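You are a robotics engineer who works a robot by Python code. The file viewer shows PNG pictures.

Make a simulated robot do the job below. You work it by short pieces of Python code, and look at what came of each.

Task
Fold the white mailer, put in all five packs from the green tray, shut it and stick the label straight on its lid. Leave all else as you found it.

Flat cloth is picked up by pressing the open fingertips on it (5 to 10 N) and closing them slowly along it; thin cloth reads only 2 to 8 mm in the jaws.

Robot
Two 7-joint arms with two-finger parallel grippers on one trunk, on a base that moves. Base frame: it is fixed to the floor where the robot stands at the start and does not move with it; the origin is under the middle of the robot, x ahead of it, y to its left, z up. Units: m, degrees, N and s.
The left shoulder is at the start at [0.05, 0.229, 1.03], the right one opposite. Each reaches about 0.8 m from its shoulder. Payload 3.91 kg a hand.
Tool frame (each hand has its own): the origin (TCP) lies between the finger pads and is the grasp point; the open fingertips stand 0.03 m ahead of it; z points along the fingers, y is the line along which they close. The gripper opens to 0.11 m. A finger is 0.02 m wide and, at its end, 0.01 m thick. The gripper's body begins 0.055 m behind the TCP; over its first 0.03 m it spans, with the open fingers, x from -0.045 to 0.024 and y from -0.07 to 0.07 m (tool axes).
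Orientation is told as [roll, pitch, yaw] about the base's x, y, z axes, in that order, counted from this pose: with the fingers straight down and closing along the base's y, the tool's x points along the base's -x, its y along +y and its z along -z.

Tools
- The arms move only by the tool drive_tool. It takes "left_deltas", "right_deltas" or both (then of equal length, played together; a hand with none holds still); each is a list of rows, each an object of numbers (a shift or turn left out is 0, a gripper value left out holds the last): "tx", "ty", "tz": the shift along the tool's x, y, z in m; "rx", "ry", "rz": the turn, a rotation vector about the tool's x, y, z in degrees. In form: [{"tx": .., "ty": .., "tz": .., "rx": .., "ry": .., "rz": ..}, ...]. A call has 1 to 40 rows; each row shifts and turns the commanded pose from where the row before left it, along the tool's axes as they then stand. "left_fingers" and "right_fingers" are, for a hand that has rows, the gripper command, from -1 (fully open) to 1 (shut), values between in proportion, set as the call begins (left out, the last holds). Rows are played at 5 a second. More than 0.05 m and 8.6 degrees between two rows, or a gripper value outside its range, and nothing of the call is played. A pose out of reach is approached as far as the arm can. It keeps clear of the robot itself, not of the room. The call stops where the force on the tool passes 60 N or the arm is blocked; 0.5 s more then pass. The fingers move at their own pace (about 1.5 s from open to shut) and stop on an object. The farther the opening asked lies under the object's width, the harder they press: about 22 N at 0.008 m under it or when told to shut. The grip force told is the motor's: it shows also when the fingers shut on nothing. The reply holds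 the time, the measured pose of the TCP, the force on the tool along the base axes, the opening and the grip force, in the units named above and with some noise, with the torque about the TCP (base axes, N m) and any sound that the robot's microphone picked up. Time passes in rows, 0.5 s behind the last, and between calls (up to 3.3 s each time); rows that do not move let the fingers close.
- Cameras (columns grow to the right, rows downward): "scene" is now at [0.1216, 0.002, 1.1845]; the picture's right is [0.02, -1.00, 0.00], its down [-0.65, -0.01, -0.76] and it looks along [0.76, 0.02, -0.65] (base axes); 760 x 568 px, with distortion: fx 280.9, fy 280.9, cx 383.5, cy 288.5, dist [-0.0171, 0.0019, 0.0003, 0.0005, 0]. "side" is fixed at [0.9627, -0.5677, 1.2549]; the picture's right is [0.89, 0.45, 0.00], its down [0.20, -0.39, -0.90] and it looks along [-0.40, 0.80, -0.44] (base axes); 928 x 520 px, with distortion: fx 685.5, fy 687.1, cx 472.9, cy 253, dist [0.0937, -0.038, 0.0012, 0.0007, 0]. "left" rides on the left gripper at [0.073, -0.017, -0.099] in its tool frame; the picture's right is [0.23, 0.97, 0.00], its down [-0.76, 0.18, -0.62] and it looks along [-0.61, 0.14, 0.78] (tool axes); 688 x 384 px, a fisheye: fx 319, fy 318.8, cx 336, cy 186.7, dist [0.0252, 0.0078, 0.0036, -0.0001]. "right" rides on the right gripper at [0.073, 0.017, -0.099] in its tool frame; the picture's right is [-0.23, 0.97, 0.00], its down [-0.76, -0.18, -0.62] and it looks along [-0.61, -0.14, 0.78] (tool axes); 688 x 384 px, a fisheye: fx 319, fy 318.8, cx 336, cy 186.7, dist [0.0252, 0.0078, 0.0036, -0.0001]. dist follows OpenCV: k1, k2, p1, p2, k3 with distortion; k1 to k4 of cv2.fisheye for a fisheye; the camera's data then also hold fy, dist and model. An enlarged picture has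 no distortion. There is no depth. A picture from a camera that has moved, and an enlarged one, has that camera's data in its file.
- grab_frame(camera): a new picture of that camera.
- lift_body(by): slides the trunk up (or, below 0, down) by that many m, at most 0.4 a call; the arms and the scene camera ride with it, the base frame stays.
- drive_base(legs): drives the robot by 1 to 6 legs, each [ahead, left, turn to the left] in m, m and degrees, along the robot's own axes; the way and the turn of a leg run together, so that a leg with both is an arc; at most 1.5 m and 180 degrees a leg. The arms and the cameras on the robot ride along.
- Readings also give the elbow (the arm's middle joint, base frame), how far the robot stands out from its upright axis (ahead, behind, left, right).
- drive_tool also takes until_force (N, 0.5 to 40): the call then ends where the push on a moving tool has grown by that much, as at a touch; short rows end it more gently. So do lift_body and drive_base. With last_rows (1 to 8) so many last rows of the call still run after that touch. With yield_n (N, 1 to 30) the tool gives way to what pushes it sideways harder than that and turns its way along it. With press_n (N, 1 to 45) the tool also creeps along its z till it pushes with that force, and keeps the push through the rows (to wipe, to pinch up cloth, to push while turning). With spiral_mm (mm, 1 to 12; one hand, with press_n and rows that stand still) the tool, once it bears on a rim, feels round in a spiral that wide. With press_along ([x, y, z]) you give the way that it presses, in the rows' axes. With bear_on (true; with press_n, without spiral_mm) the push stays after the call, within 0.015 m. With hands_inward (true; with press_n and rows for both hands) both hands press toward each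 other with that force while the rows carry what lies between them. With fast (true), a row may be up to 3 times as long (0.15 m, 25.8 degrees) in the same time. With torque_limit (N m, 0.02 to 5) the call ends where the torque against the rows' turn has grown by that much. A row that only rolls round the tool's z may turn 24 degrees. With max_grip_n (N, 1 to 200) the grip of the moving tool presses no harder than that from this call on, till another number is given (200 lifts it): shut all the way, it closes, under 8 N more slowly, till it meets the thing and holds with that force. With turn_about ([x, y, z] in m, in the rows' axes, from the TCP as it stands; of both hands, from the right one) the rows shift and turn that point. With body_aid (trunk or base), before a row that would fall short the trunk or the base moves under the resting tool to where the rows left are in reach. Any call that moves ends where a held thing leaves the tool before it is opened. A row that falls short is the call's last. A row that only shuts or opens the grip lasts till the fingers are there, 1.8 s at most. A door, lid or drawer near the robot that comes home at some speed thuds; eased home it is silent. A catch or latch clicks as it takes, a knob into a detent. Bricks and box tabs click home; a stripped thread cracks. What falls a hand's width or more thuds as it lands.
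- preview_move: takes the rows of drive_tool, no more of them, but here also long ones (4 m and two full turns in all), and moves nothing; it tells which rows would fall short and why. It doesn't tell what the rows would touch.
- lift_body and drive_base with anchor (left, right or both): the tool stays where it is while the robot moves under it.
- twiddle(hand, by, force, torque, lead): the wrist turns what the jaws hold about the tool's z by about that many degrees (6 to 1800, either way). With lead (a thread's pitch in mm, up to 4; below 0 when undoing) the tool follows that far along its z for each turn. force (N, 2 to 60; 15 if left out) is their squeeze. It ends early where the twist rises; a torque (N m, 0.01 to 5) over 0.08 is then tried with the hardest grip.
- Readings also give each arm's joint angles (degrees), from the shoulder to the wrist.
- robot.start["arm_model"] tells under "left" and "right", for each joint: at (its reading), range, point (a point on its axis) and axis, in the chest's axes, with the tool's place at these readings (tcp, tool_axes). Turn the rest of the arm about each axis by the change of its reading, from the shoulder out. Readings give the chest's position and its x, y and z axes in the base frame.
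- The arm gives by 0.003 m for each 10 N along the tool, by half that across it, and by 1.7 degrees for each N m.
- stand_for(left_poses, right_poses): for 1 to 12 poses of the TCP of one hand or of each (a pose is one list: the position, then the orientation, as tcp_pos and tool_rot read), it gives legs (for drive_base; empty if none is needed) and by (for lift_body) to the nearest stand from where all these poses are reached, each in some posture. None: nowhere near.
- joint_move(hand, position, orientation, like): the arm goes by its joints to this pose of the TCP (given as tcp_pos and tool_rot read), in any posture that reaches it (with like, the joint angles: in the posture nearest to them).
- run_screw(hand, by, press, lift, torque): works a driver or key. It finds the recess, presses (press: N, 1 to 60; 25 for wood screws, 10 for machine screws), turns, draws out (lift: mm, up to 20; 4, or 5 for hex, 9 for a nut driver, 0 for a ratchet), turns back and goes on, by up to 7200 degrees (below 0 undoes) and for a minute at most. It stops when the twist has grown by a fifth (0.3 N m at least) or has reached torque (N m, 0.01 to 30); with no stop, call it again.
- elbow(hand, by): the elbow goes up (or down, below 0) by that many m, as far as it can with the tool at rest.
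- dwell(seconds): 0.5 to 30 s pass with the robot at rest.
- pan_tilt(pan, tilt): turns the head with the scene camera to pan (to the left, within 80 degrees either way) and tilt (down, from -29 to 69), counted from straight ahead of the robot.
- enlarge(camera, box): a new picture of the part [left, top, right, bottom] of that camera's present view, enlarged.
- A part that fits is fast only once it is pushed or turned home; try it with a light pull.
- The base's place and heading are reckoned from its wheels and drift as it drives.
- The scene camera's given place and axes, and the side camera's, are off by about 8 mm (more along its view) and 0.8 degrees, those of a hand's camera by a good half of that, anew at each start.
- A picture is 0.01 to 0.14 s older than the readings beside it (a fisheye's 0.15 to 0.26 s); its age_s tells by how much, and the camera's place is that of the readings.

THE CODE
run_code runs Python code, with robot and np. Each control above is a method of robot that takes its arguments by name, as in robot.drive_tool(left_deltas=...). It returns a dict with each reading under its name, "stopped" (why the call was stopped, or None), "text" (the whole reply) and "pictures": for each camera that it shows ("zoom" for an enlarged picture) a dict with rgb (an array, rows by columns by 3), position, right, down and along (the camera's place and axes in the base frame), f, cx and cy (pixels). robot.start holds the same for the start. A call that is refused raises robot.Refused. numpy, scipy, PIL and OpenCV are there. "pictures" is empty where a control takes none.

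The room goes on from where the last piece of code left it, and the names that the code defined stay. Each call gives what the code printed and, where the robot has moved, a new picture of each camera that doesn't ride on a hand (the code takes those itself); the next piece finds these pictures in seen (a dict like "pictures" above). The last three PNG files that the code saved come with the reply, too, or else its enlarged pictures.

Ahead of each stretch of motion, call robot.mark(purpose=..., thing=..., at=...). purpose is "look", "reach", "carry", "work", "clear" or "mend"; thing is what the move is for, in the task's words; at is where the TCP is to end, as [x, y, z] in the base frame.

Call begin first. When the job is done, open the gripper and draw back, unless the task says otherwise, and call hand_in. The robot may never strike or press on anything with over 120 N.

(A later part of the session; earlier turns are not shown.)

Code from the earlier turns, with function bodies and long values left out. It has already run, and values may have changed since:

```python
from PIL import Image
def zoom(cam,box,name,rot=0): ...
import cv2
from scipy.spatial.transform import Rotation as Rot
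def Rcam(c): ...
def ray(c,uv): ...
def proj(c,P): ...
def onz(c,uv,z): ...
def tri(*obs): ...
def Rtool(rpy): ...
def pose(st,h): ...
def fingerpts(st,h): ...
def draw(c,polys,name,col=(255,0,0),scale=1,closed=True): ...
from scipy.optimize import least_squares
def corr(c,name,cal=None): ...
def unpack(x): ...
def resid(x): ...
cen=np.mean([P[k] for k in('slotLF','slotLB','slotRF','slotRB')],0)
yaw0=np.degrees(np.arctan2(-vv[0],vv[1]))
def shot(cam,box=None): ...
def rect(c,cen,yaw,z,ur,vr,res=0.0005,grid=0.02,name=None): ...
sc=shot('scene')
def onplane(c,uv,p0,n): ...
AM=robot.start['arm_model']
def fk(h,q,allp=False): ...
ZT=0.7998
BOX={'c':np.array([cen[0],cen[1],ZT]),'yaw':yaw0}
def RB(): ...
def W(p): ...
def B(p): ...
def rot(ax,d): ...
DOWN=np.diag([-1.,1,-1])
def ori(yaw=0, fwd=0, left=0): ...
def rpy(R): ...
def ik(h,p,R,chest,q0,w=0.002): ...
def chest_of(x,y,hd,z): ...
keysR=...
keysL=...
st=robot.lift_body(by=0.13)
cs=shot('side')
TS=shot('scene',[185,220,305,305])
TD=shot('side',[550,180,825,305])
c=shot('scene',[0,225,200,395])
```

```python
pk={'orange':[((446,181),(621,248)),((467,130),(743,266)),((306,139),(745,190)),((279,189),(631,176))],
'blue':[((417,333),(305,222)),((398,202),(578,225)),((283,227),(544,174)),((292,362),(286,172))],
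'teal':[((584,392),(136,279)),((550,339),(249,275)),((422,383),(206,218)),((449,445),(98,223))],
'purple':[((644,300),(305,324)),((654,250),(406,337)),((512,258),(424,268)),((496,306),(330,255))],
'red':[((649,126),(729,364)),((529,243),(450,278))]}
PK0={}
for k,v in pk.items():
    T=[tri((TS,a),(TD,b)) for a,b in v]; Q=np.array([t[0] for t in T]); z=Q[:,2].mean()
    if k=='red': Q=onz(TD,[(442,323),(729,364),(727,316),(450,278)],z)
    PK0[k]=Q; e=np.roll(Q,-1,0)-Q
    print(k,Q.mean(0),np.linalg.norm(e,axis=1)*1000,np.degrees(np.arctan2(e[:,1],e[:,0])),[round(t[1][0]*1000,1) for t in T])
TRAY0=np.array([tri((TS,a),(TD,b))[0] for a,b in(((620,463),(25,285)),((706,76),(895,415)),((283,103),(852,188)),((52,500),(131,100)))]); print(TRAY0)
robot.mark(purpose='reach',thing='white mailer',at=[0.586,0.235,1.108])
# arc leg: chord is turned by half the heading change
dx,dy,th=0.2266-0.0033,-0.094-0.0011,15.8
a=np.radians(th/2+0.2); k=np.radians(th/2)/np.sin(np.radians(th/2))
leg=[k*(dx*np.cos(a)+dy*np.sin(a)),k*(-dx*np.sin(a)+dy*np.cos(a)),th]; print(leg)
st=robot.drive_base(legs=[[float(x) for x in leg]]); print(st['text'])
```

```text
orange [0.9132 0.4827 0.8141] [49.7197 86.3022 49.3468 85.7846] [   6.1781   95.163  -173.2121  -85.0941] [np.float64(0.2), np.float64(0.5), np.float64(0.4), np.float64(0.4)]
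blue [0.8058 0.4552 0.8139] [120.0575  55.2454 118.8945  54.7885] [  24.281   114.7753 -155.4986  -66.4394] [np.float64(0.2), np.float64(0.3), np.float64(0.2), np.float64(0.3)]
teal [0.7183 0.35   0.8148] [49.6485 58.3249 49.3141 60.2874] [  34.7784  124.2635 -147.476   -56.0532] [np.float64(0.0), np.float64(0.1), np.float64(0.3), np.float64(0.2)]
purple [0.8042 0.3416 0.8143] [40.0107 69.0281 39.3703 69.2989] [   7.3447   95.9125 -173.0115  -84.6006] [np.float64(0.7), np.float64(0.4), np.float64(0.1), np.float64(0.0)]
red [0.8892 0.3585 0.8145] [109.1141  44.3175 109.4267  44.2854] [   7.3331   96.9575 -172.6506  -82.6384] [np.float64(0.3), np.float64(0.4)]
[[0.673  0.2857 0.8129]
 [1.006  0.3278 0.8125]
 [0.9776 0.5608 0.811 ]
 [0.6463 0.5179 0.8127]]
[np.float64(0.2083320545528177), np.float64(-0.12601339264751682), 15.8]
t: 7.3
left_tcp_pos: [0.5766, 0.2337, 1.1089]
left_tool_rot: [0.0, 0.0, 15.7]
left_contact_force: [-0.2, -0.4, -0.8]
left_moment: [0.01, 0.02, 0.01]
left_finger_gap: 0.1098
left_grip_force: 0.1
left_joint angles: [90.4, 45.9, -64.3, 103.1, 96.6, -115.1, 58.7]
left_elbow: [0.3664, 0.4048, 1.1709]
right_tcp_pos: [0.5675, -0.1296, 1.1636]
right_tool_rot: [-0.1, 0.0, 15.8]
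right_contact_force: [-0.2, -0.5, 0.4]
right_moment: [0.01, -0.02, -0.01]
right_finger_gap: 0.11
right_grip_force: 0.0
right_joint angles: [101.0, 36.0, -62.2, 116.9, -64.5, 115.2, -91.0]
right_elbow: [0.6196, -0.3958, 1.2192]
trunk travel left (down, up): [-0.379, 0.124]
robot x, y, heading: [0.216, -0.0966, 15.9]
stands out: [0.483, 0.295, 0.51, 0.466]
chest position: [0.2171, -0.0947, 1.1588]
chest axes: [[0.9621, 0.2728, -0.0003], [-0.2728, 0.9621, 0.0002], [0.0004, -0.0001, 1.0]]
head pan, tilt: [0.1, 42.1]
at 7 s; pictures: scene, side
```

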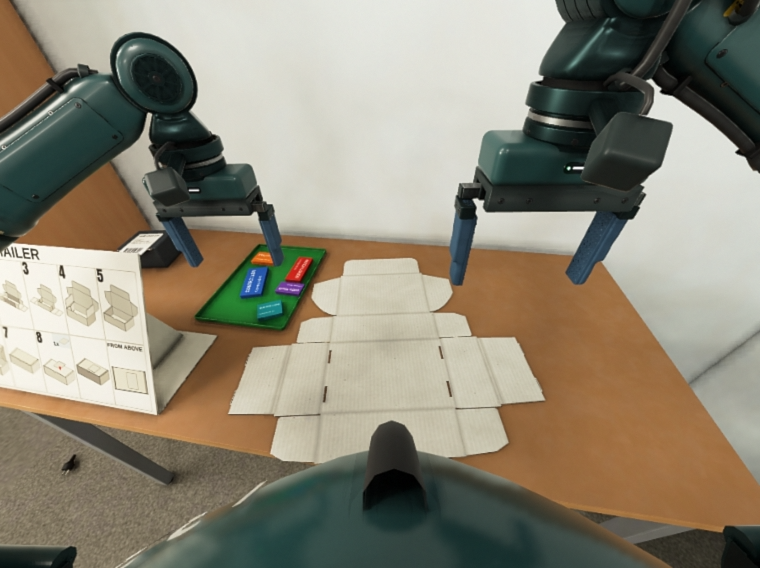

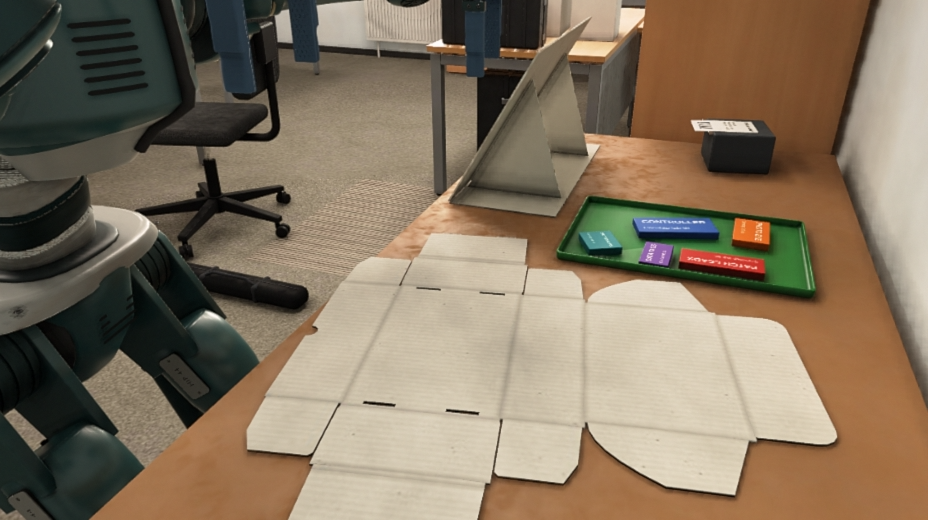

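```python
SLOT=np.array([[-43,121.2],[43,121.2],[-43,-121.2],[43,-121.2]])
def patch(c,p,z,hu=24,hv=8,res=0.25):
    us=np.arange(-hu,hu+1e-6,res)+p[0]; vs=np.arange(-hv,hv+1e-6,res)+p[1]
    G=np.stack(np.meshgrid(us,vs,indexing='ij'),-1); G3=np.concatenate([G,np.full(G.shape[:2]+(1,),z)],-1).reshape(-1,3)
    uv=proj(c,BOX['c']+G3@RB().T/1000).reshape(len(us),len(vs),2).astype(np.float32)
    return cv2.remap(c['rgb'],uv[...,0],uv[...,1],cv2.INTER_LINEAR).astype(float),G
def slots(c,idx=range(4),hu=30,hv=14):
    out=[]
    for i in idx:
        im,G=patch(c,SLOT[i],2.9,hu,hv); g=im[...,2]; m=(g<0.55*np.median(g)).astype(np.uint8)
        n,lab,stt,ce=cv2.connectedComponentsWithStats(m)
        if n<2: out.append([np.nan,np.nan]); continue
        j=1+np.argmax(stt[1:,4]); out.append(G[lab==j].mean(0))
    return np.array(out)
def fit2(A,Bq):
    ok=~np.isnan(Bq).any(1)&~np.isnan(A).any(1); A=A[ok];Bq=Bq[ok]; a=A-A.mean(0); b=Bq-Bq.mean(0)
    th=np.arctan2((a[:,0]*b[:,1]-a[:,1]*b[:,0]).sum(),(a*b).sum()); R2=rot('z',np.degrees(th))[:2,:2]
    t=Bq.mean(0)-R2@A.mean(0); return np.degrees(th),t,Bq-(A@R2.T+t)
Z1=shot('scene',[300,325,480,425]); s1=slots(Z1); print(s1,fit2(SLOT,s1))
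Z2=shot('side',[330,270,540,430]); s2=slots(Z2); print(s2,fit2(SLOT,s2))
Z3=shot('left',[170,130,420,290]); Image.fromarray(Z3['rgb']).save('a.png')
Z4=shot('right',[270,130,520,290]); Image.fromarray(Z4['rgb']).save('b.png')
print(slots(Z3),slots(Z4))
```

```text
[[ -43.2896  125.8654]
 [  42.5836  126.4142]
 [ -41.633  -116.9198]
 [  44.3948 -116.3379]] (np.float64(0.40560547882586095), array([0.514 , 4.7555]), array([[ 0.0534,  0.2173],
       [-0.0713,  0.1574],
       [-0.006 , -0.1739],
       [ 0.024 , -0.2008]]))
[[ -42.8413  120.8965]
 [  43.3223  120.3113]
 [ -43.3341 -121.1777]
 [  43.0529 -121.596 ]] (np.float64(-0.1175101956205136), array([ 0.05  , -0.3915]), array([[-0.1399,  0.    ],
       [ 0.0239, -0.4088],
       [-0.1355,  0.3253],
       [ 0.2516,  0.0835]]))
[[nan nan]
 [nan nan]
 [nan nan]
 [nan nan]] [[      nan       nan]
 [      nan       nan]
 [      nan       nan]
 [  45.4398 -117.4749]]
at 7 s; pictures: a.png, b.png
```

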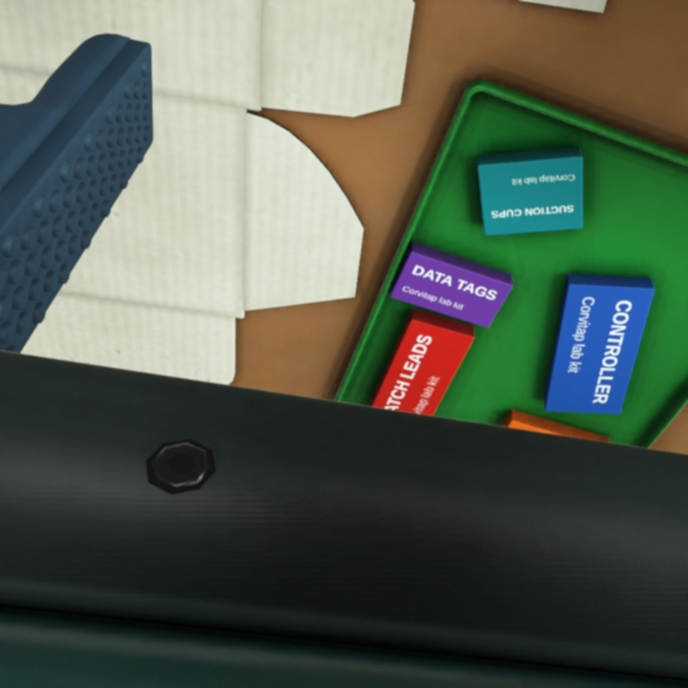

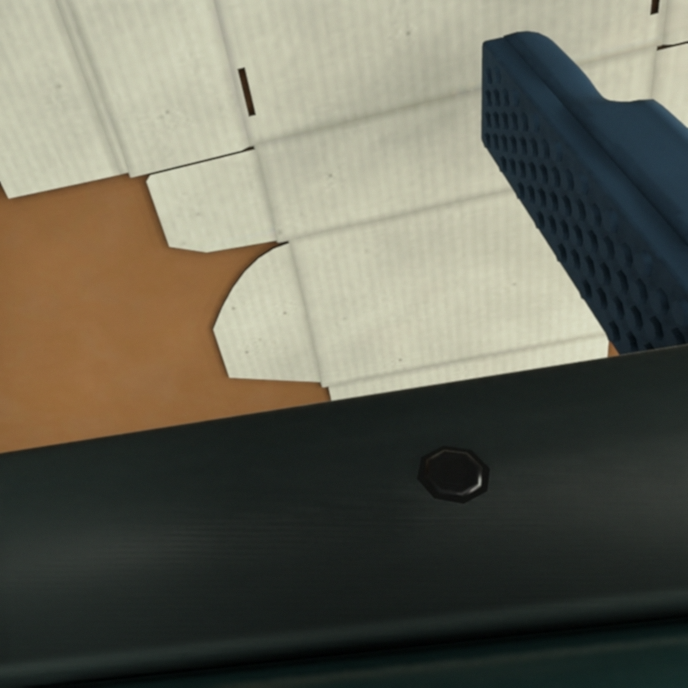

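```python
from scipy.spatial.transform import Slerp
from scipy.interpolate import PchipInterpolator
DR={'R':np.eye(3),'t':np.zeros(3)}   # start frame -> present reckoned frame
def adddrift(th,t_box):
    Rz=rot('z',th); c=BOX['c']; tt=c+RB()@np.r_[t_box,0]/1000-Rz@c
    DR['R']=Rz@DR['R']; DR['t']=Rz@DR['t']+tt
def movebox(th,t):
    BOX['c']=BOX['c']+RB()@np.r_[t,0]/1000; BOX['yaw']+=th
th,t,_=fit2(s2,s1); adddrift(th,t); movebox(*fit2(SLOT,s1)[:2])
def D(p): return np.array(p)@DR['R'].T+DR['t']
def fixcam(c,cam):
    c=corr(c,cam)
    if cam=='side':
        c['position']=D(c['position'])
        for k in('right','down','along'): c[k]=DR['R']@c[k]
    return c
def shot(cam,box=None,name=None):
    c=robot.grab_frame(camera=cam)['pictures'][cam] if box is None else robot.enlarge(camera=cam,box=[int(b) for b in box])['pictures']['zoom']
    if name: Image.fromarray(c['rgb']).save(name)
    return fixcam(c,cam)
CMD={}
def sync(h,s=None): CMD[h]=pose(st if s is None else s,h)
sync('left');sync('right')
def cur(h): p,R=CMD[h]; return B(p),RB().T@R
def meas(h): p,R=pose(st,h); return B(p),RB().T@R
def at(p,R,q=(0,0,30)): return np.array(p,float)-R@np.array(q,float),R      # TCP pose that puts tool point q at p
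def pt(P,q=(0,0,30)): return P[0]+P[1]@np.array(q,float)
def ang(Ra,Rb): return np.degrees(np.linalg.norm(Rot.from_matrix(Ra.T@Rb).as_rotvec()))
def path(ws,v=42,w=8.0,n=None,ease=True):
    # smooth path through poses ws (box frame); v mm and w degrees a row at the most
    d=[max(np.linalg.norm(b[0]-a[0])/v,ang(a[1],b[1])/w,1e-3) for a,b in zip(ws,ws[1:])]; s=np.r_[0,np.cumsum(d)]
    Pp=PchipInterpolator(s,np.array([x[0] for x in ws])); Sl=Slerp(s,Rot.from_matrix([x[1] for x in ws]))
    ss=np.linspace(0,s[-1],600); PP=Pp(ss); RR=Sl(ss)
    dd=np.maximum(np.linalg.norm(np.diff(PP,axis=0),axis=1)/v,np.degrees((RR[:-1].inv()*RR[1:]).magnitude())/w)+1e-9; cc=np.r_[0,np.cumsum(dd)]
    if n is None: n=int(np.ceil(cc[-1]+(1.2 if ease and cc[-1]>1.5 else 0)))
    wt=np.ones(n)
    if ease and n>=3 and n-1>=cc[-1]-1e-6: wt[0]=0.55; wt[-1]=0.45
    tt=np.interp(np.cumsum(wt)/wt.sum()*cc[-1],cc,ss); tt=np.clip(tt,0,s[-1])
    return [(Pp(x),Sl(x).as_matrix()) for x in tt]
def torows(h,ps):
    p,R=cur(h); out=[]
    for p2,R2 in ps:
        t=R.T@(p2-p)/1000; r=np.degrees(Rot.from_matrix(R.T@R2).as_rotvec())
        out.append(dict(zip(('tx','ty','tz','rx','ry','rz'),[round(float(x),6) for x in np.r_[t,r]]))); p,R=p2,R2
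    return out
def gcmd(gap): return float(np.clip(1-2*gap/110,-1,1))
def report():
    print('t',st['t'],'stopped:',st['stopped'])
    for h in('left','right'):
        m=meas(h); c=cur(h)
        print(h,'tcp',np.round(m[0],1),'tip',np.round(pt(m),1),'err',np.round(m[0]-c[0],1),round(ang(m[1],c[1]),1),'F',np.round(RB().T@np.array(st[h+'_contact_force']),1),'M',np.round(RB().T@np.array(st[h+'_moment']),2),'gap',st[h+'_finger_gap'],'grip',st[h+'_grip_force'],'q',np.round(st[h+'_joint angles']).astype(int))
    std=('t:','left_tcp','left_tool','left_contact_force:','left_moment','left_finger','left_grip','left_joint','left_elbow','right_tcp','right_tool','right_contact_force:','right_moment','right_finger','right_grip','right_joint','right_elbow','trunk travel','robot x','stands out','chest','head pan')
    for l in st['text'].split('\n'):
        if l.strip() and not l.startswith(std): print('   |',l)
def args(L,Rr,gl,gr):
    kw={}; n=max(len(L or []),len(Rr or []))
    for h,ps,g in(('left',L,gl),('right',Rr,gr)):
        if ps:
            ps=list(ps)+[ps[-1]]*(n-len(ps)); kw[h+'_deltas']=torows(h,ps)
            if g is not None: kw[h+'_fingers']=gcmd(g)
    return kw
def prev(L=None,Rr=None):
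    r=robot.preview_move(**args(L,Rr,None,None)); print('preview:',r['text'][:700])
def go(L=None,Rr=None,gl=None,gr=None,quiet=False,**kw):
    global st
    st=robot.drive_tool(**args(L,Rr,gl,gr),**kw)
    for h,ps in(('left',L),('right',Rr)):
        if ps: CMD[h]=(W(ps[-1][0]),RB()@ps[-1][1])
    if not quiet: report()
    for h,ps in(('left',L),('right',Rr)):
        if ps and (st['stopped'] or 'press_n' in kw or 'yield_n' in kw): CMD[h]=(pose(st,h)[0],CMD[h][1] if ang(CMD[h][1],pose(st,h)[1])<1.0 else pose(st,h)[1])
    return st
def mark(purpose,thing,P): robot.mark(purpose=purpose,thing=thing,at=[round(float(x),4) for x in W(P[0])])
print(cur('left')[0],cur('right')[0])
RL=ori(0,0,-6); RRf=ori(-90,3); PADN=(0,-55,30)
Lw=[cur('left'),at([-12,100,70],RL),at([-12,92,9],RL)]
Rw=[cur('right'),at([-172,-90,70],ori(-80,3),PADN),at([-169,-90,7],RRf,PADN)]
pr=path(Rw); pl=path(Lw,n=len(pr)); print(len(pr)); prev(pl,pr)
```

```text
[ 15.6015 213.4383 309.1   ] [-107.9633 -128.324   363.8   ]
13
preview: every row is in reach
at 7 s; pictures: scene, side
```

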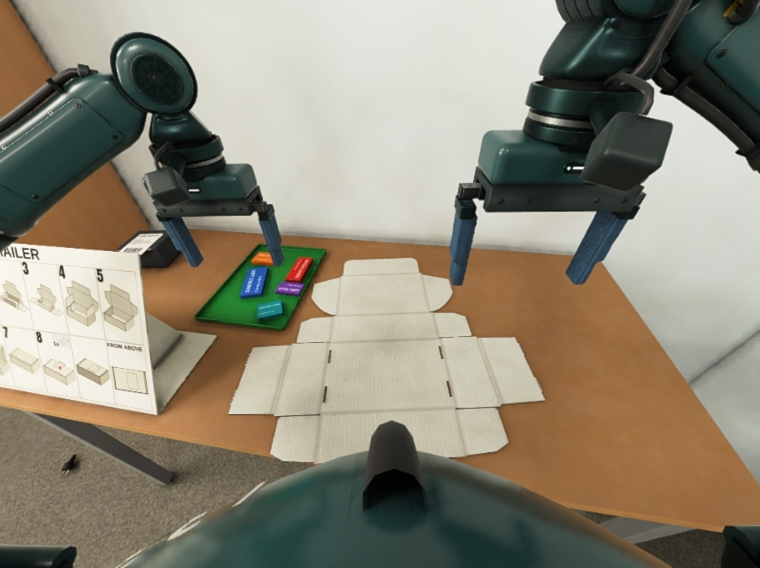

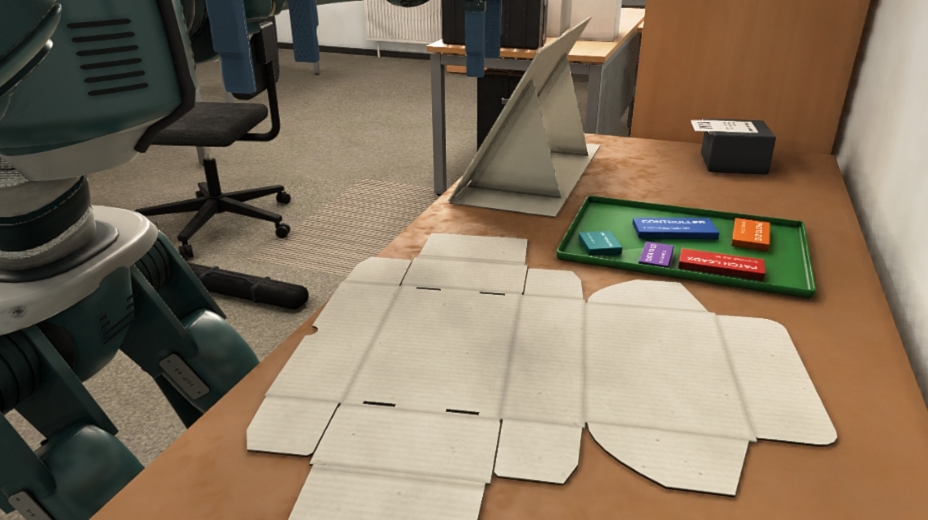

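```python
mark('reach','front wall of the white mailer',pr[-1])
go(pl,pr,gl=8)
mark('work','white mailer, held down on its floor',at([-12,92,3],RL))
go([cur('left')]*4,press_n=15,bear_on=True,press_along=[float(x) for x in RL.T@np.array([0,0,-1.])])
c=shot('side',[230,300,430,470]); 
def fpolys(h):
    return list(fingerpts(st,h))
draw(c,fpolys('right')+fpolys('left'),'a.png');
```

```text
t 10.6 stopped: None
left tcp [-10.3  94.6  38.9] tip [-10.4  91.5   9.1] err [ 1.7 -0.5  0.1] 0.2 F [0.  0.  0.4] M [-0.02  0.02  0.03] gap 0.008 grip 0.1 q [ 70  35 -90 105  73 -78  73]
right tcp [-116.9  -89.4   40.7] tip [-115.3  -89.4   10.7] err [-1.3  0.6  0.9] 0.1 F [-0.2  0.8 -0.6] M [-0.02  0.04 -0.02] gap 0.11 grip 0.0 q [  80   33 -107  125 -113   77    4]
   | left joints allow a turn about the tool's z of: [250.0, -100.0]
   | right joints allow a turn about the tool's z of: [190.0, -190.0]
t 11.6 stopped: None
left tcp [-10.8  92.5  33.7] tip [-10.8  89.6   3.8] err [ 1.2 -2.7 -5.1] 0.4 F [-3.6  0.7 15.1] M [0.2  0.09 0.02] gap 0.0078 grip 0.4 q [ 69  35 -90 104  72 -78  73]
right tcp [-117.3  -89.1   40.5] tip [-115.7  -89.1   10.5] err [-1.7  0.9  0.7] 0.1 F [-0.4  0.   0. ] M [ 0.01 -0.01 -0.01] gap 0.11 grip 0.1 q [  80   33 -107  125 -113   77    3]
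   | left_mean force: [-2.42, 0.74, 10.19]
   | left_still pressing with: 15
   | right_mean force: [-0.01, 0.42, -0.06]
   | left joints allow a turn about the tool's z of: [250.0, -100.0]
at 12 s; pictures: scene, side, a.png
```

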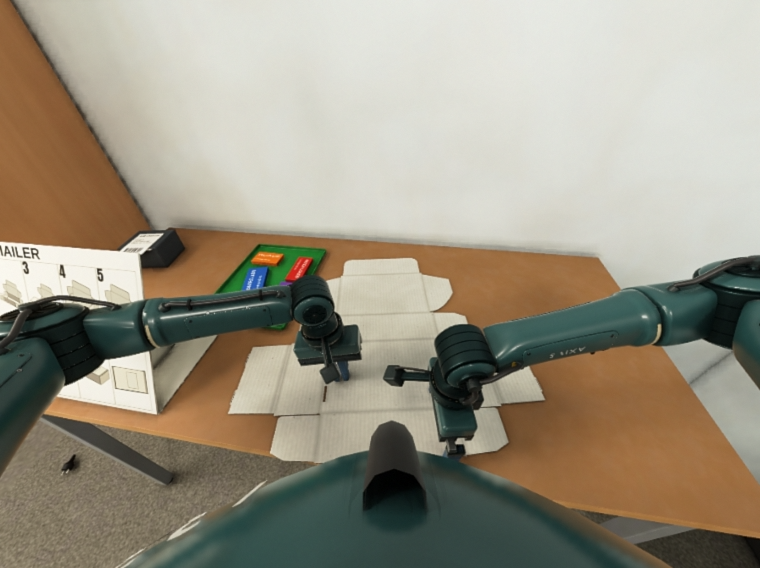

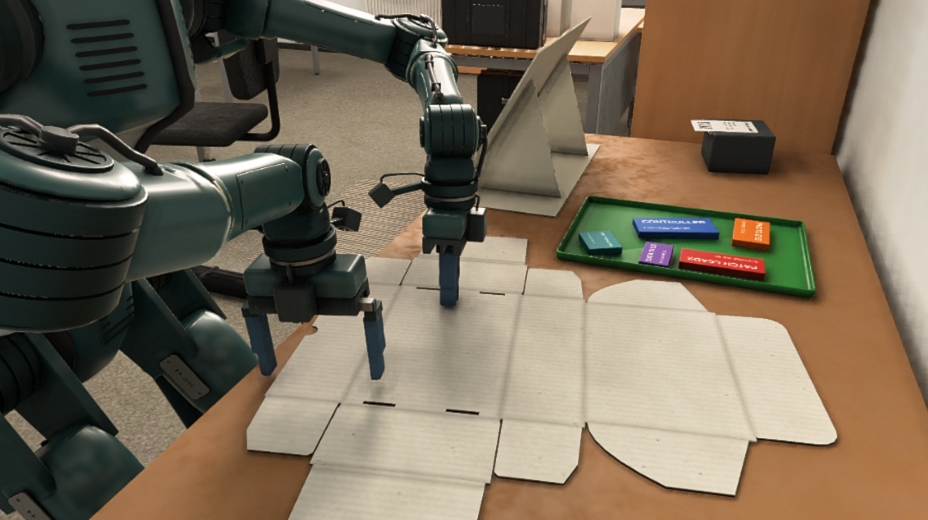

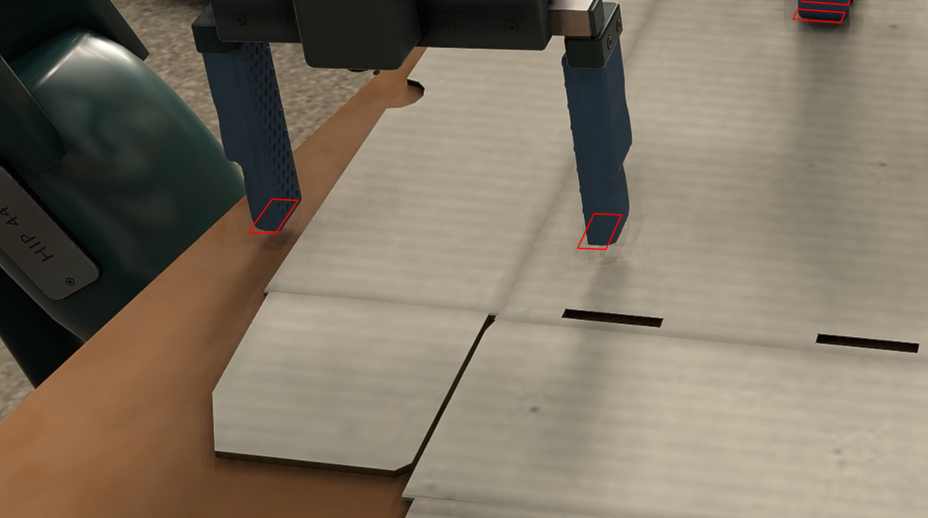

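```python
def line(h,d,n,R=None):
    p,R0=cur(h); return [(p+np.array(d,float)*(i+1)/n,R0) for i in range(n)]
mark('reach','front wall of the white mailer',at([-164,-90,0.5],RRf,PADN))
p,R=cur('right')
go(None,[(p+[0.8,0,-3.5],R),(p+[1.2,0,-5],R)]+[(p+[1.2,0,-5-0.8*i],R) for i in range(1,9)],until_force=2)
print('pad',pt(meas('right'),PADN))
```

```text
t 13.4 stopped: stopped in row 7 (right hand): the force on the tool changed by as much as was asked; the commanded pose now lies on the row's line, as far along as the tool got
left tcp [-10.7  92.5  33.7] tip [-10.7  89.5   3.8] err [ 0.1 -0.   0. ] 0.4 F [-3.4  2.7 14.3] M [0.19 0.07 0.02] gap 0.0079 grip 0.9 q [ 69  35 -90 104  72 -78  73]
right tcp [-114.8  -89.9   32.9] tip [-113.2  -89.9    2.9] err [-0.3  0.1  4.5] 0.2 F [0.6 0.4 0.5] M [-0.08  0.03  0.01] gap 0.11 grip 0.0 q [  79   33 -108  124 -114   76    3]
   | left_still pressing with: 15
   | right joints allow a turn about the tool's z of: [200.0, -190.0]
   | stopped in row 7 (right hand): the force on the tool changed by as much as was asked; the commanded pose now lies on the row's line, as far along as the tool got
pad [-168.1112  -90.1052    0.0627]
at 13 s; pictures: scene, side
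```

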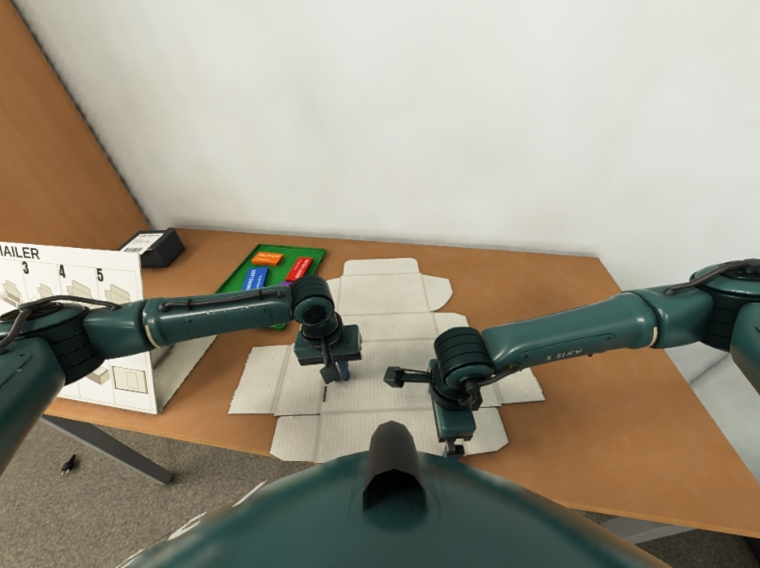

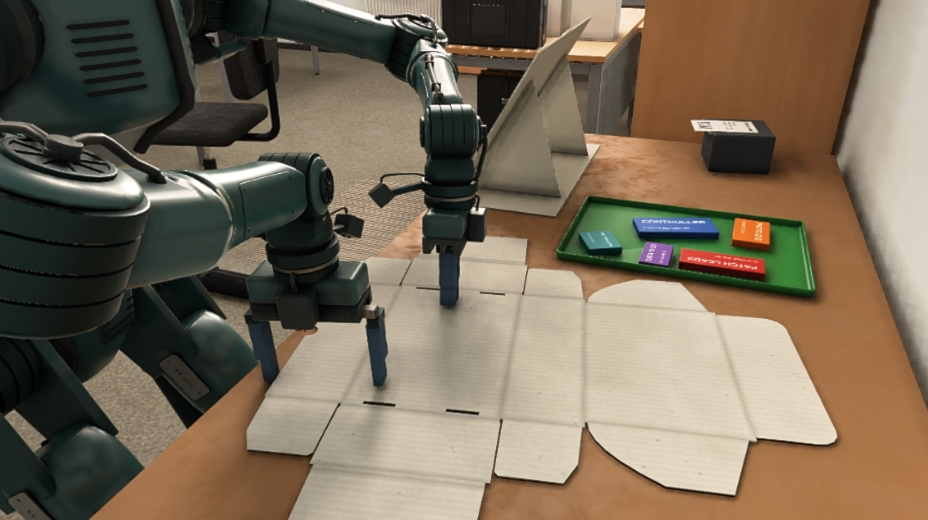

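```python
p,R=cur('right')
go(None,[(p+[3,0,0.1],R),(p+[5,0,0.1],R),(p+[6,0,0.1],R)]+[(p+[6,0,0.1],R)]*2)
print('pad',pt(meas('right'),PADN))
def zat(cam,p,half,name,overlay=None):
    c0=fixcam(seen[cam],cam) if cam in('scene','side') and False else shot(cam)
    uv=proj(c0,W(p))[0]; H,Wd=c0['rgb'].shape[:2]; hy=half*H/Wd if cam in('scene','side') else half
    box=[max(0,uv[0]-half),max(0,uv[1]-hy),min(Wd,uv[0]+half),min(H,uv[1]+hy)]
    c=shot(cam,box,name)
    if overlay is not None: draw(c,overlay,name)
    return c
zat('side',[-160,-90,10],40,'a.png');
```

```text
t 14.5 stopped: None
left tcp [-10.3  94.4  34.8] tip [-10.2  91.5   4.9] err [0.5 1.9 1.1] 0.5 F [-2.1  2.9 13.3] M [0.16 0.08 0.07] gap 0.0078 grip 0.3 q [ 69  35 -90 104  72 -78  73]
right tcp [-110.6  -88.5   33.7] tip [-109.2  -88.6    3.7] err [-1.9  1.4  0.7] 0.4 F [-3.6 -1.4  0.7] M [-0.06  0.13  0.07] gap 0.11 grip 0.1 q [  80   33 -108  123 -113   76    2]
   | left_mean force: [-2.15, 1.2, 13.98]
   | left_still pressing with: 15
   | right_mean force: [-2.97, -3.03, 0.19]
   | right joints allow a turn about the tool's z of: [200.0, -180.0]
pad [-164.1396  -88.7459    1.1425]
at 15 s; pictures: scene, side, a.png
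```

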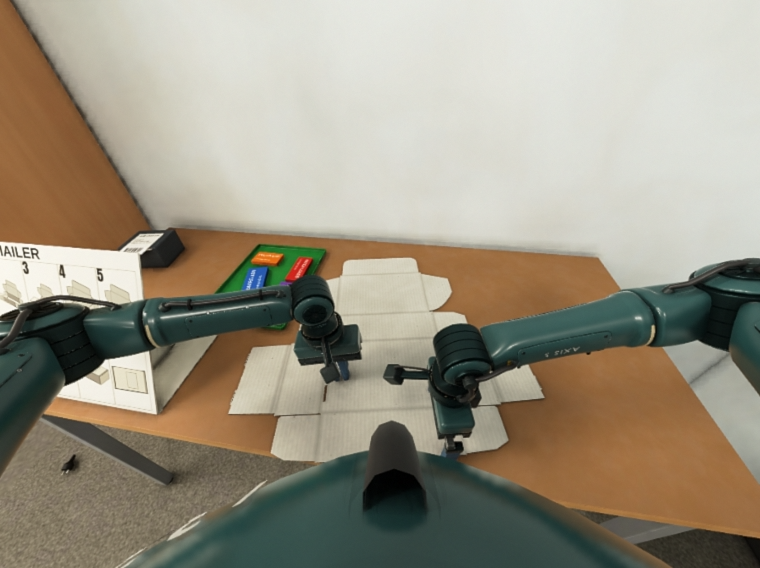

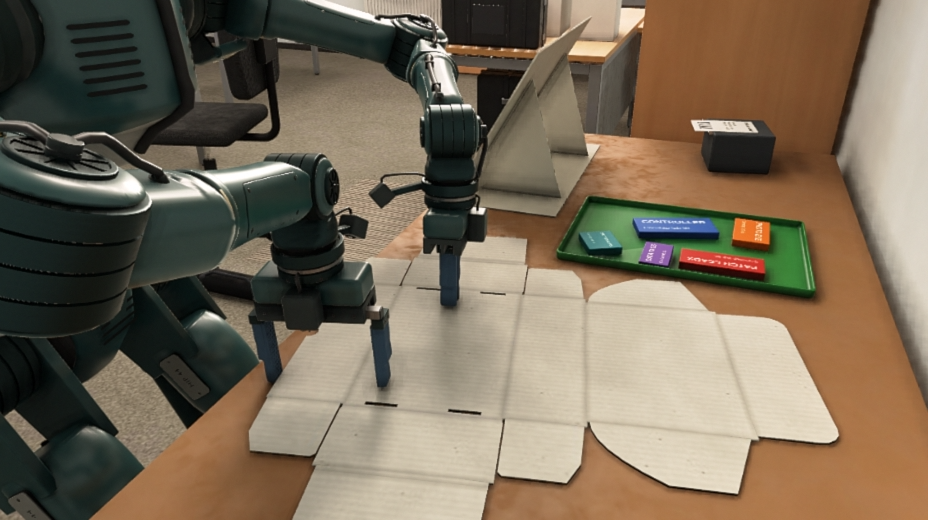

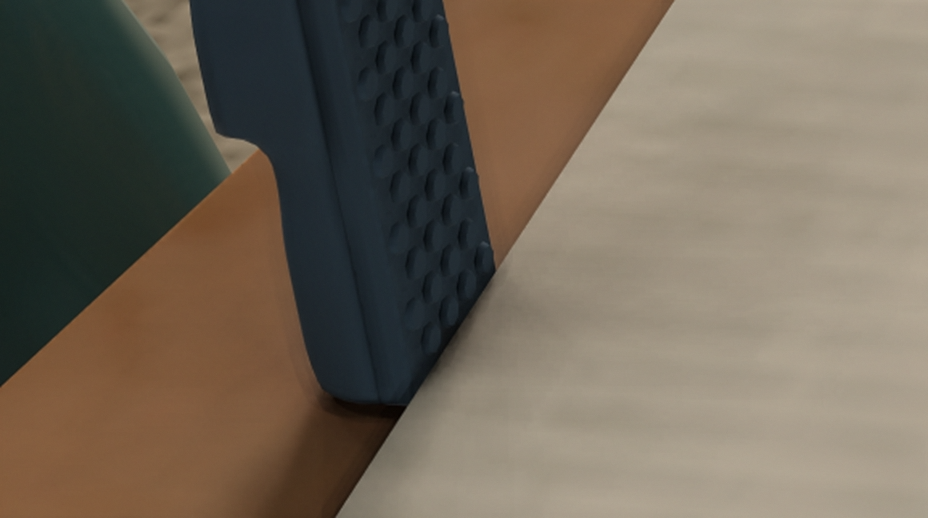

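```python
def locate(cam='side',idx=(0,1,2,3),apply=True,hv=14):
    c0=shot(cam); uv=proj(c0,[W([u,v,3]) for u in(-80,80) for v in(-145,145)]); lo=uv.min(0); hi=uv.max(0)
    c=shot(cam,[max(lo[0],0),max(lo[1],0),hi[0],min(hi[1],c0['rgb'].shape[0])]); s=slots(c,idx,hv=hv); th,t,res=fit2(SLOT[list(idx)],s)
    print('slots',np.round(s,1).tolist(),'turn',round(th,2),'shift',np.round(t,1),'res',np.round(np.abs(res).max(),1))
    if apply: movebox(th,t)
    return c
c=locate(idx=(1,2,3),apply=False)
```

```text
slots [[43.7, 121.0], [-40.7, -121.3], [45.4, -120.9]] turn 0.35 shift [ 1.6 -0.1] res 0.4
at 15 s; pictures: 061_zoom.png
```

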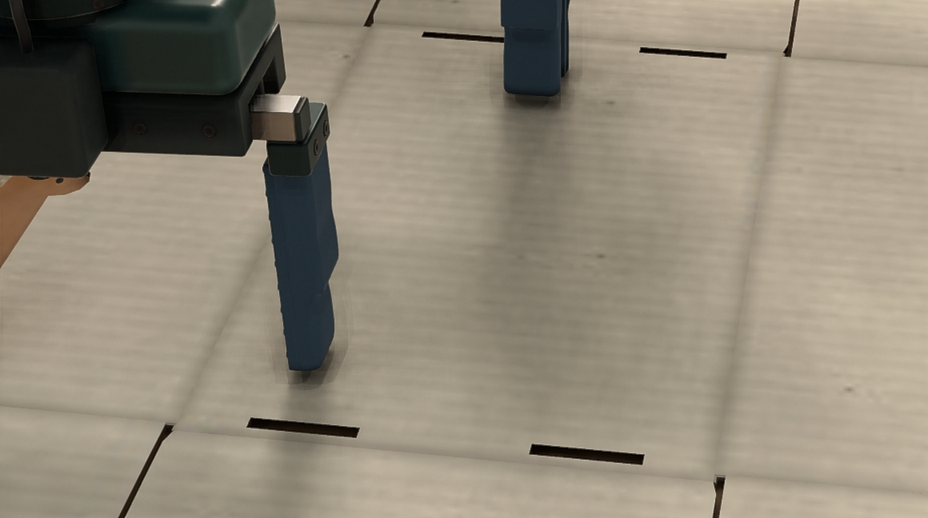

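```python
p,R=cur('right'); Lr=82.5
mark('work','front wall of the white mailer',(p+[Lr*(1-np.cos(np.pi/4)),0,Lr*np.sin(np.pi/4)],R))
ps=[]
for th in (2,5,9,14,20,26,32,38,42,45,45,45):
    a=np.radians(th); r_=Lr-min(th/10,1.0)*0.8
    ps.append((p+[Lr-r_*np.cos(a),0,r_*np.sin(a)],R))
go(None,ps)
zat('side',[-130,-90,40],90,'a.png');
```

```text
t 17.6 stopped: None
left tcp [-10.   94.3  34.8] tip [-9.9 91.3  4.9] err [0.8 1.8 1.1] 0.4 F [-0.2  1.5 14.8] M [0.18 0.04 0.02] gap 0.0078 grip 0.1 q [ 69  35 -90 104  72 -78  73]
right tcp [-83.5 -89.1  90.4] tip [-81.9 -89.   60.4] err [ 0.5  0.8 -0.4] 0.2 F [ 1.2  0.3 -0.2] M [-0.   -0.01 -0.02] gap 0.11 grip 0.0 q [  86   34 -101  122 -104   80   -3]
   | left_mean force: [-1.62, 1.04, 14.26]
   | left_still pressing with: 15
   | right_mean force: [0.11, 0.01, 0.18]
   | right joints allow a turn about the tool's z of: [180.0, -170.0]
at 18 s; pictures: scene, side, a.png
```

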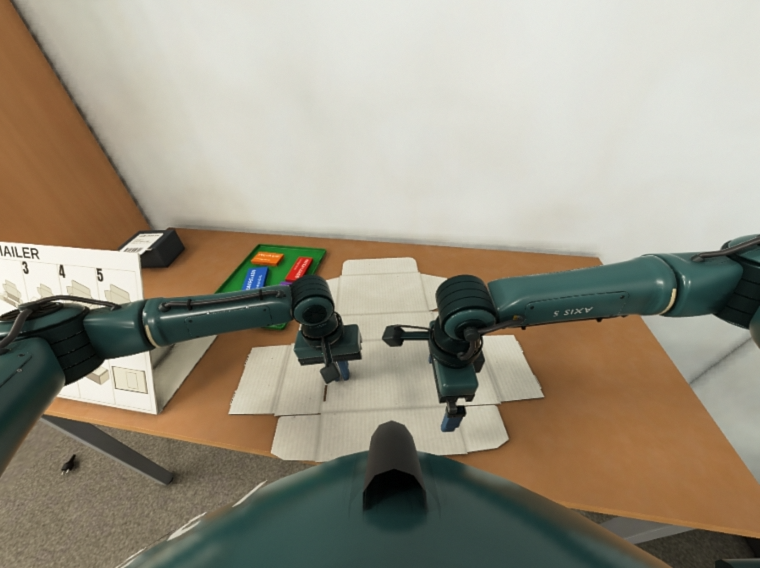

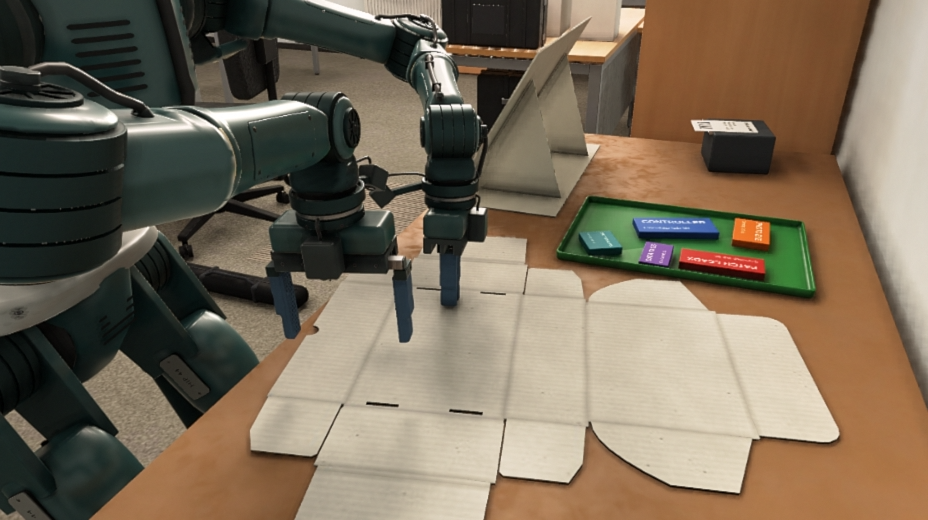

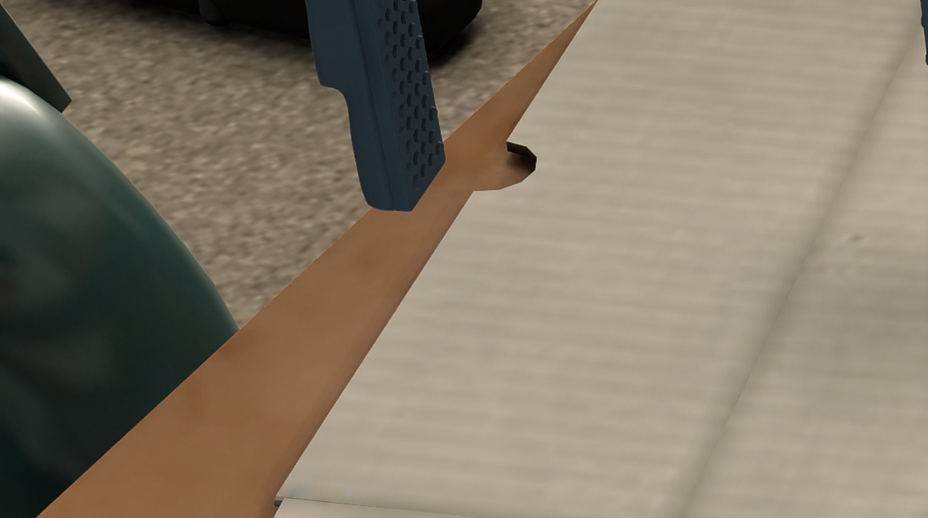

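```python
c=locate(idx=(1,2,3))
cs=shot('side'); 
c=shot('side',[90,300,420,520])
rect(c,BOX['c'],BOX['yaw'],ZT,(-0.26,-0.06),(-0.36,0.2),name='a.png');
c=shot('scene',[130,380,620,520])
rect(c,BOX['c'],BOX['yaw'],ZT,(-0.28,-0.06),(-0.36,0.36),name='b.png');
```

```text
slots [[44.0, 121.1], [-39.5, -121.4], [46.8, -120.8]] turn 0.58 shift [ 2.4 -0.1] res 0.4
at 18 s; pictures: a.png, b.png
```

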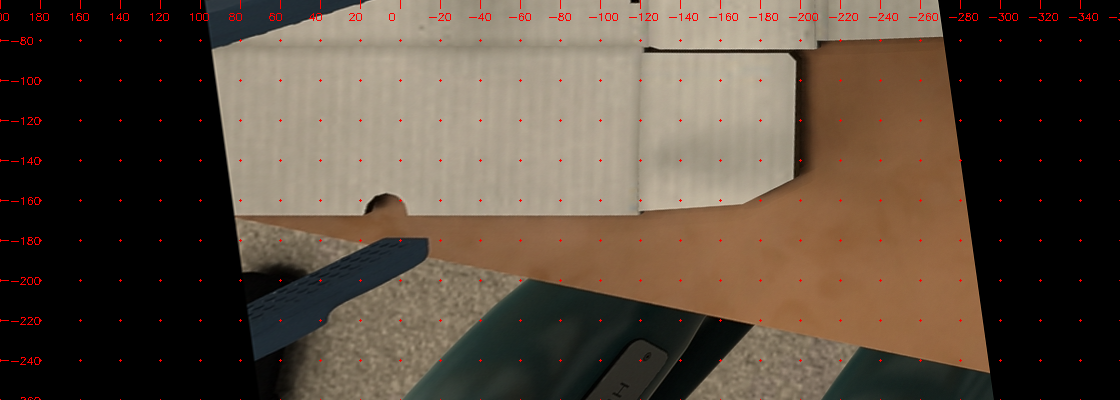

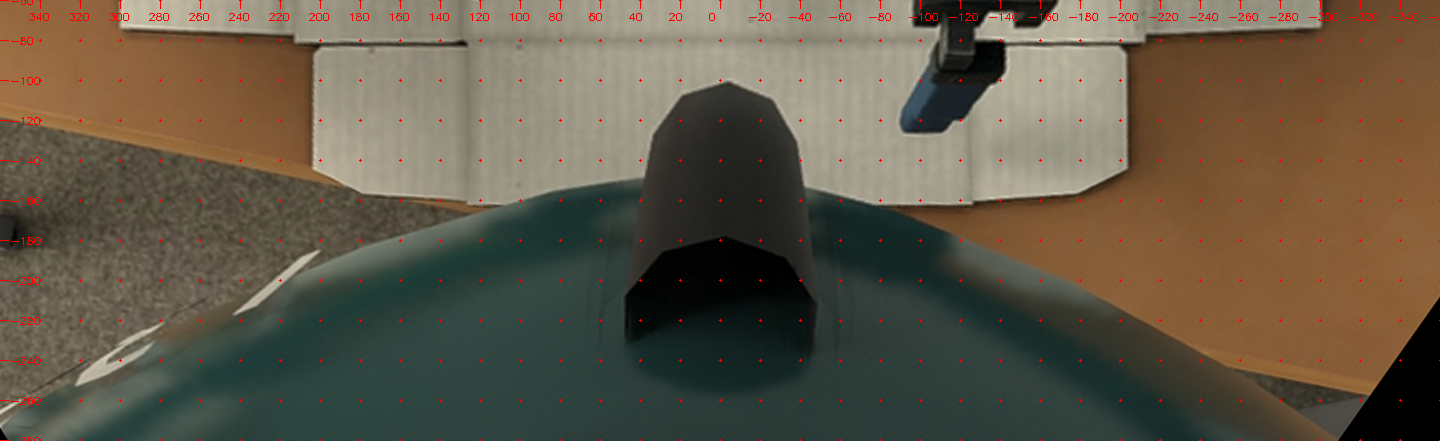

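```python
c=zat('side',[-120,-185,3],55,'a.png')
def poly(ps): return np.array([W(p) for p in ps])
draw(c,[poly([[-85,-124.5,3],[-85,-198,3],[-89,-201.5,3],[-146,-201.5,3],[-159,-176,3],[-162,-124.5,3]])],'b.png');
c=shot('right',[200,60,560,300],'c.png')
```

```text
at 18 s; pictures: a.png, b.png, c.png
```

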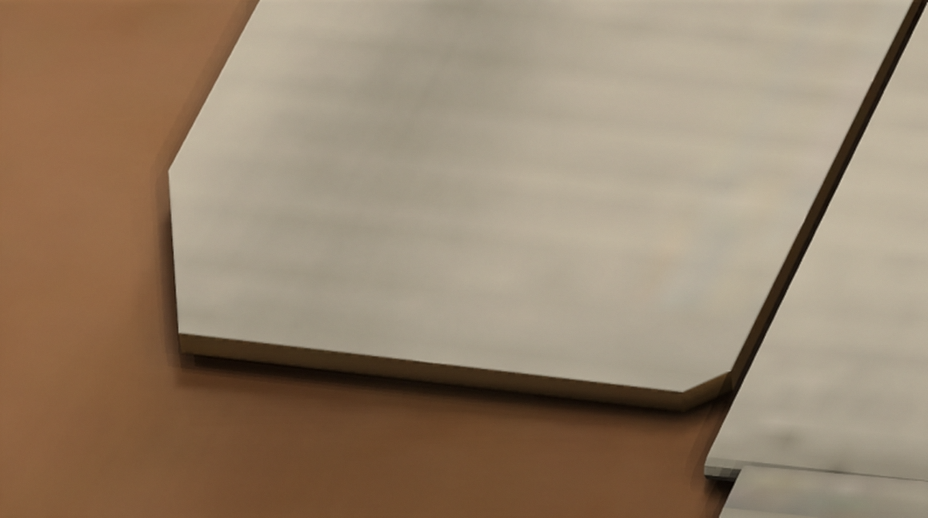

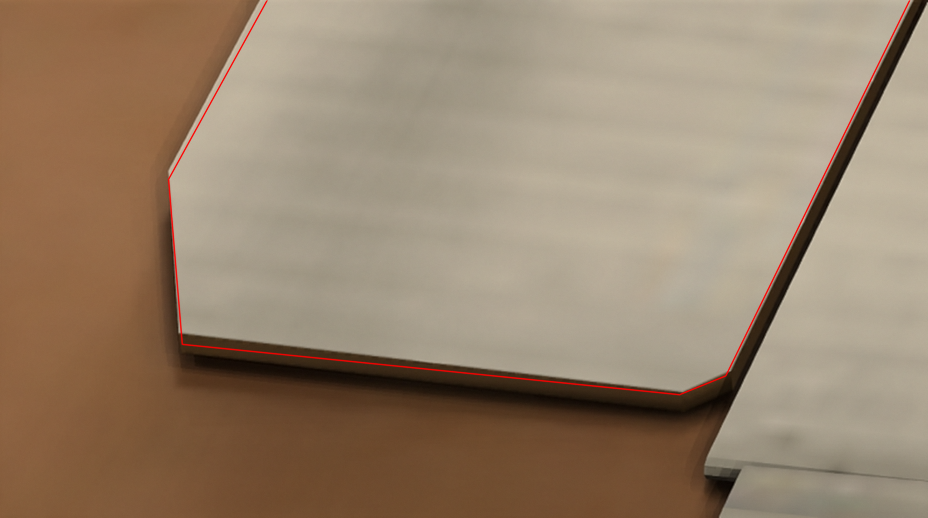

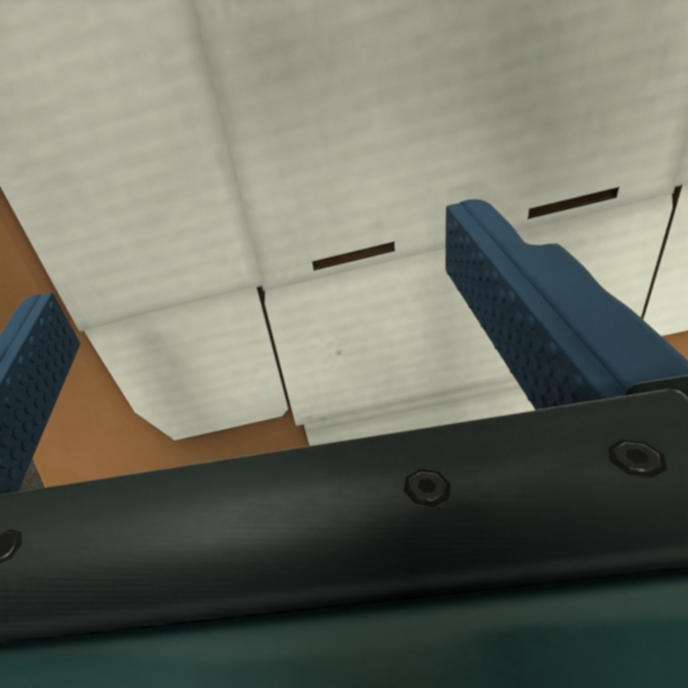

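```python
def along(R,d): d=np.array(d,float); return [float(x) for x in R.T@d/np.linalg.norm(d)]
def hold(h,n,rows=3):
    ps=[cur(h)]*rows
    return go(*( (ps,None) if h=='left' else (None,ps)),press_n=n,bear_on=True,press_along=along(cur(h)[1],[0,0,-1]))
mark('mend','white mailer, held down on its floor',cur('left'))
hold('left',25,2)
RRf=ori(-90,6)
tgt=at([-166.5,-58,0.9],RRf,PADN)
mark('mend','front wall of the white mailer',tgt)
go(None,path([cur('right'),at([-170,-62,25],RRf,PADN),at([-169,-58,5],RRf,PADN)])+[at([-168,-58,1.8],RRf,PADN),tgt])
zat('side',[-160,-60,10],40,'a.png');
```

```text
t 18.2 stopped: None
left tcp [-11.4  94.6  34.6] tip [-11.2  91.6   4.8] err [0.9 1.9 0.9] 0.4 F [-3.2  2.1 24.5] M [0.23 0.17 0.05] gap 0.0079 grip 0.0 q [ 69  35 -90 104  72 -78  73]
right tcp [-87.2 -88.   90.6] tip [-85.5 -88.   60.6] err [ 0.   0.9 -0.2] 0.3 F [-0.1  0.4 -0.8] M [ 0.02 -0.02 -0.01] gap 0.11 grip 0.1 q [  86   34 -101  122 -104   80   -3]
   | left_mean force: [-2.51, 2.03, 19.66]
   | left_still pressing with: 25
   | right_mean force: [-0.07, 0.08, 0.19]
   | left joints allow a turn about the tool's z of: [250.0, -100.0]
t 19.4 stopped: None
left tcp [-11.3  94.4  34.6] tip [-11.3  91.4   4.7] err [ 0.  -0.2  0. ] 0.4 F [-1.9  3.3 23.7] M [0.28 0.1  0.04] gap 0.008 grip 0.5 q [ 69  35 -90 104  72 -78  73]
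right tcp [-116.3  -58.    36.6] tip [-113.3  -58.     6.8] err [-1.4  0.   0.1] 0.1 F [-1.6 -0.2  0.9] M [ 0.01 -0.03  0.03] gap 0.11 grip 0.0 q [  79   27 -107  122 -116   78    7]
   | left_still pressing with: 25
   | right joints allow a turn about the tool's z of: [190.0, -190.0]
at 19 s; pictures: scene, side, a.png
```

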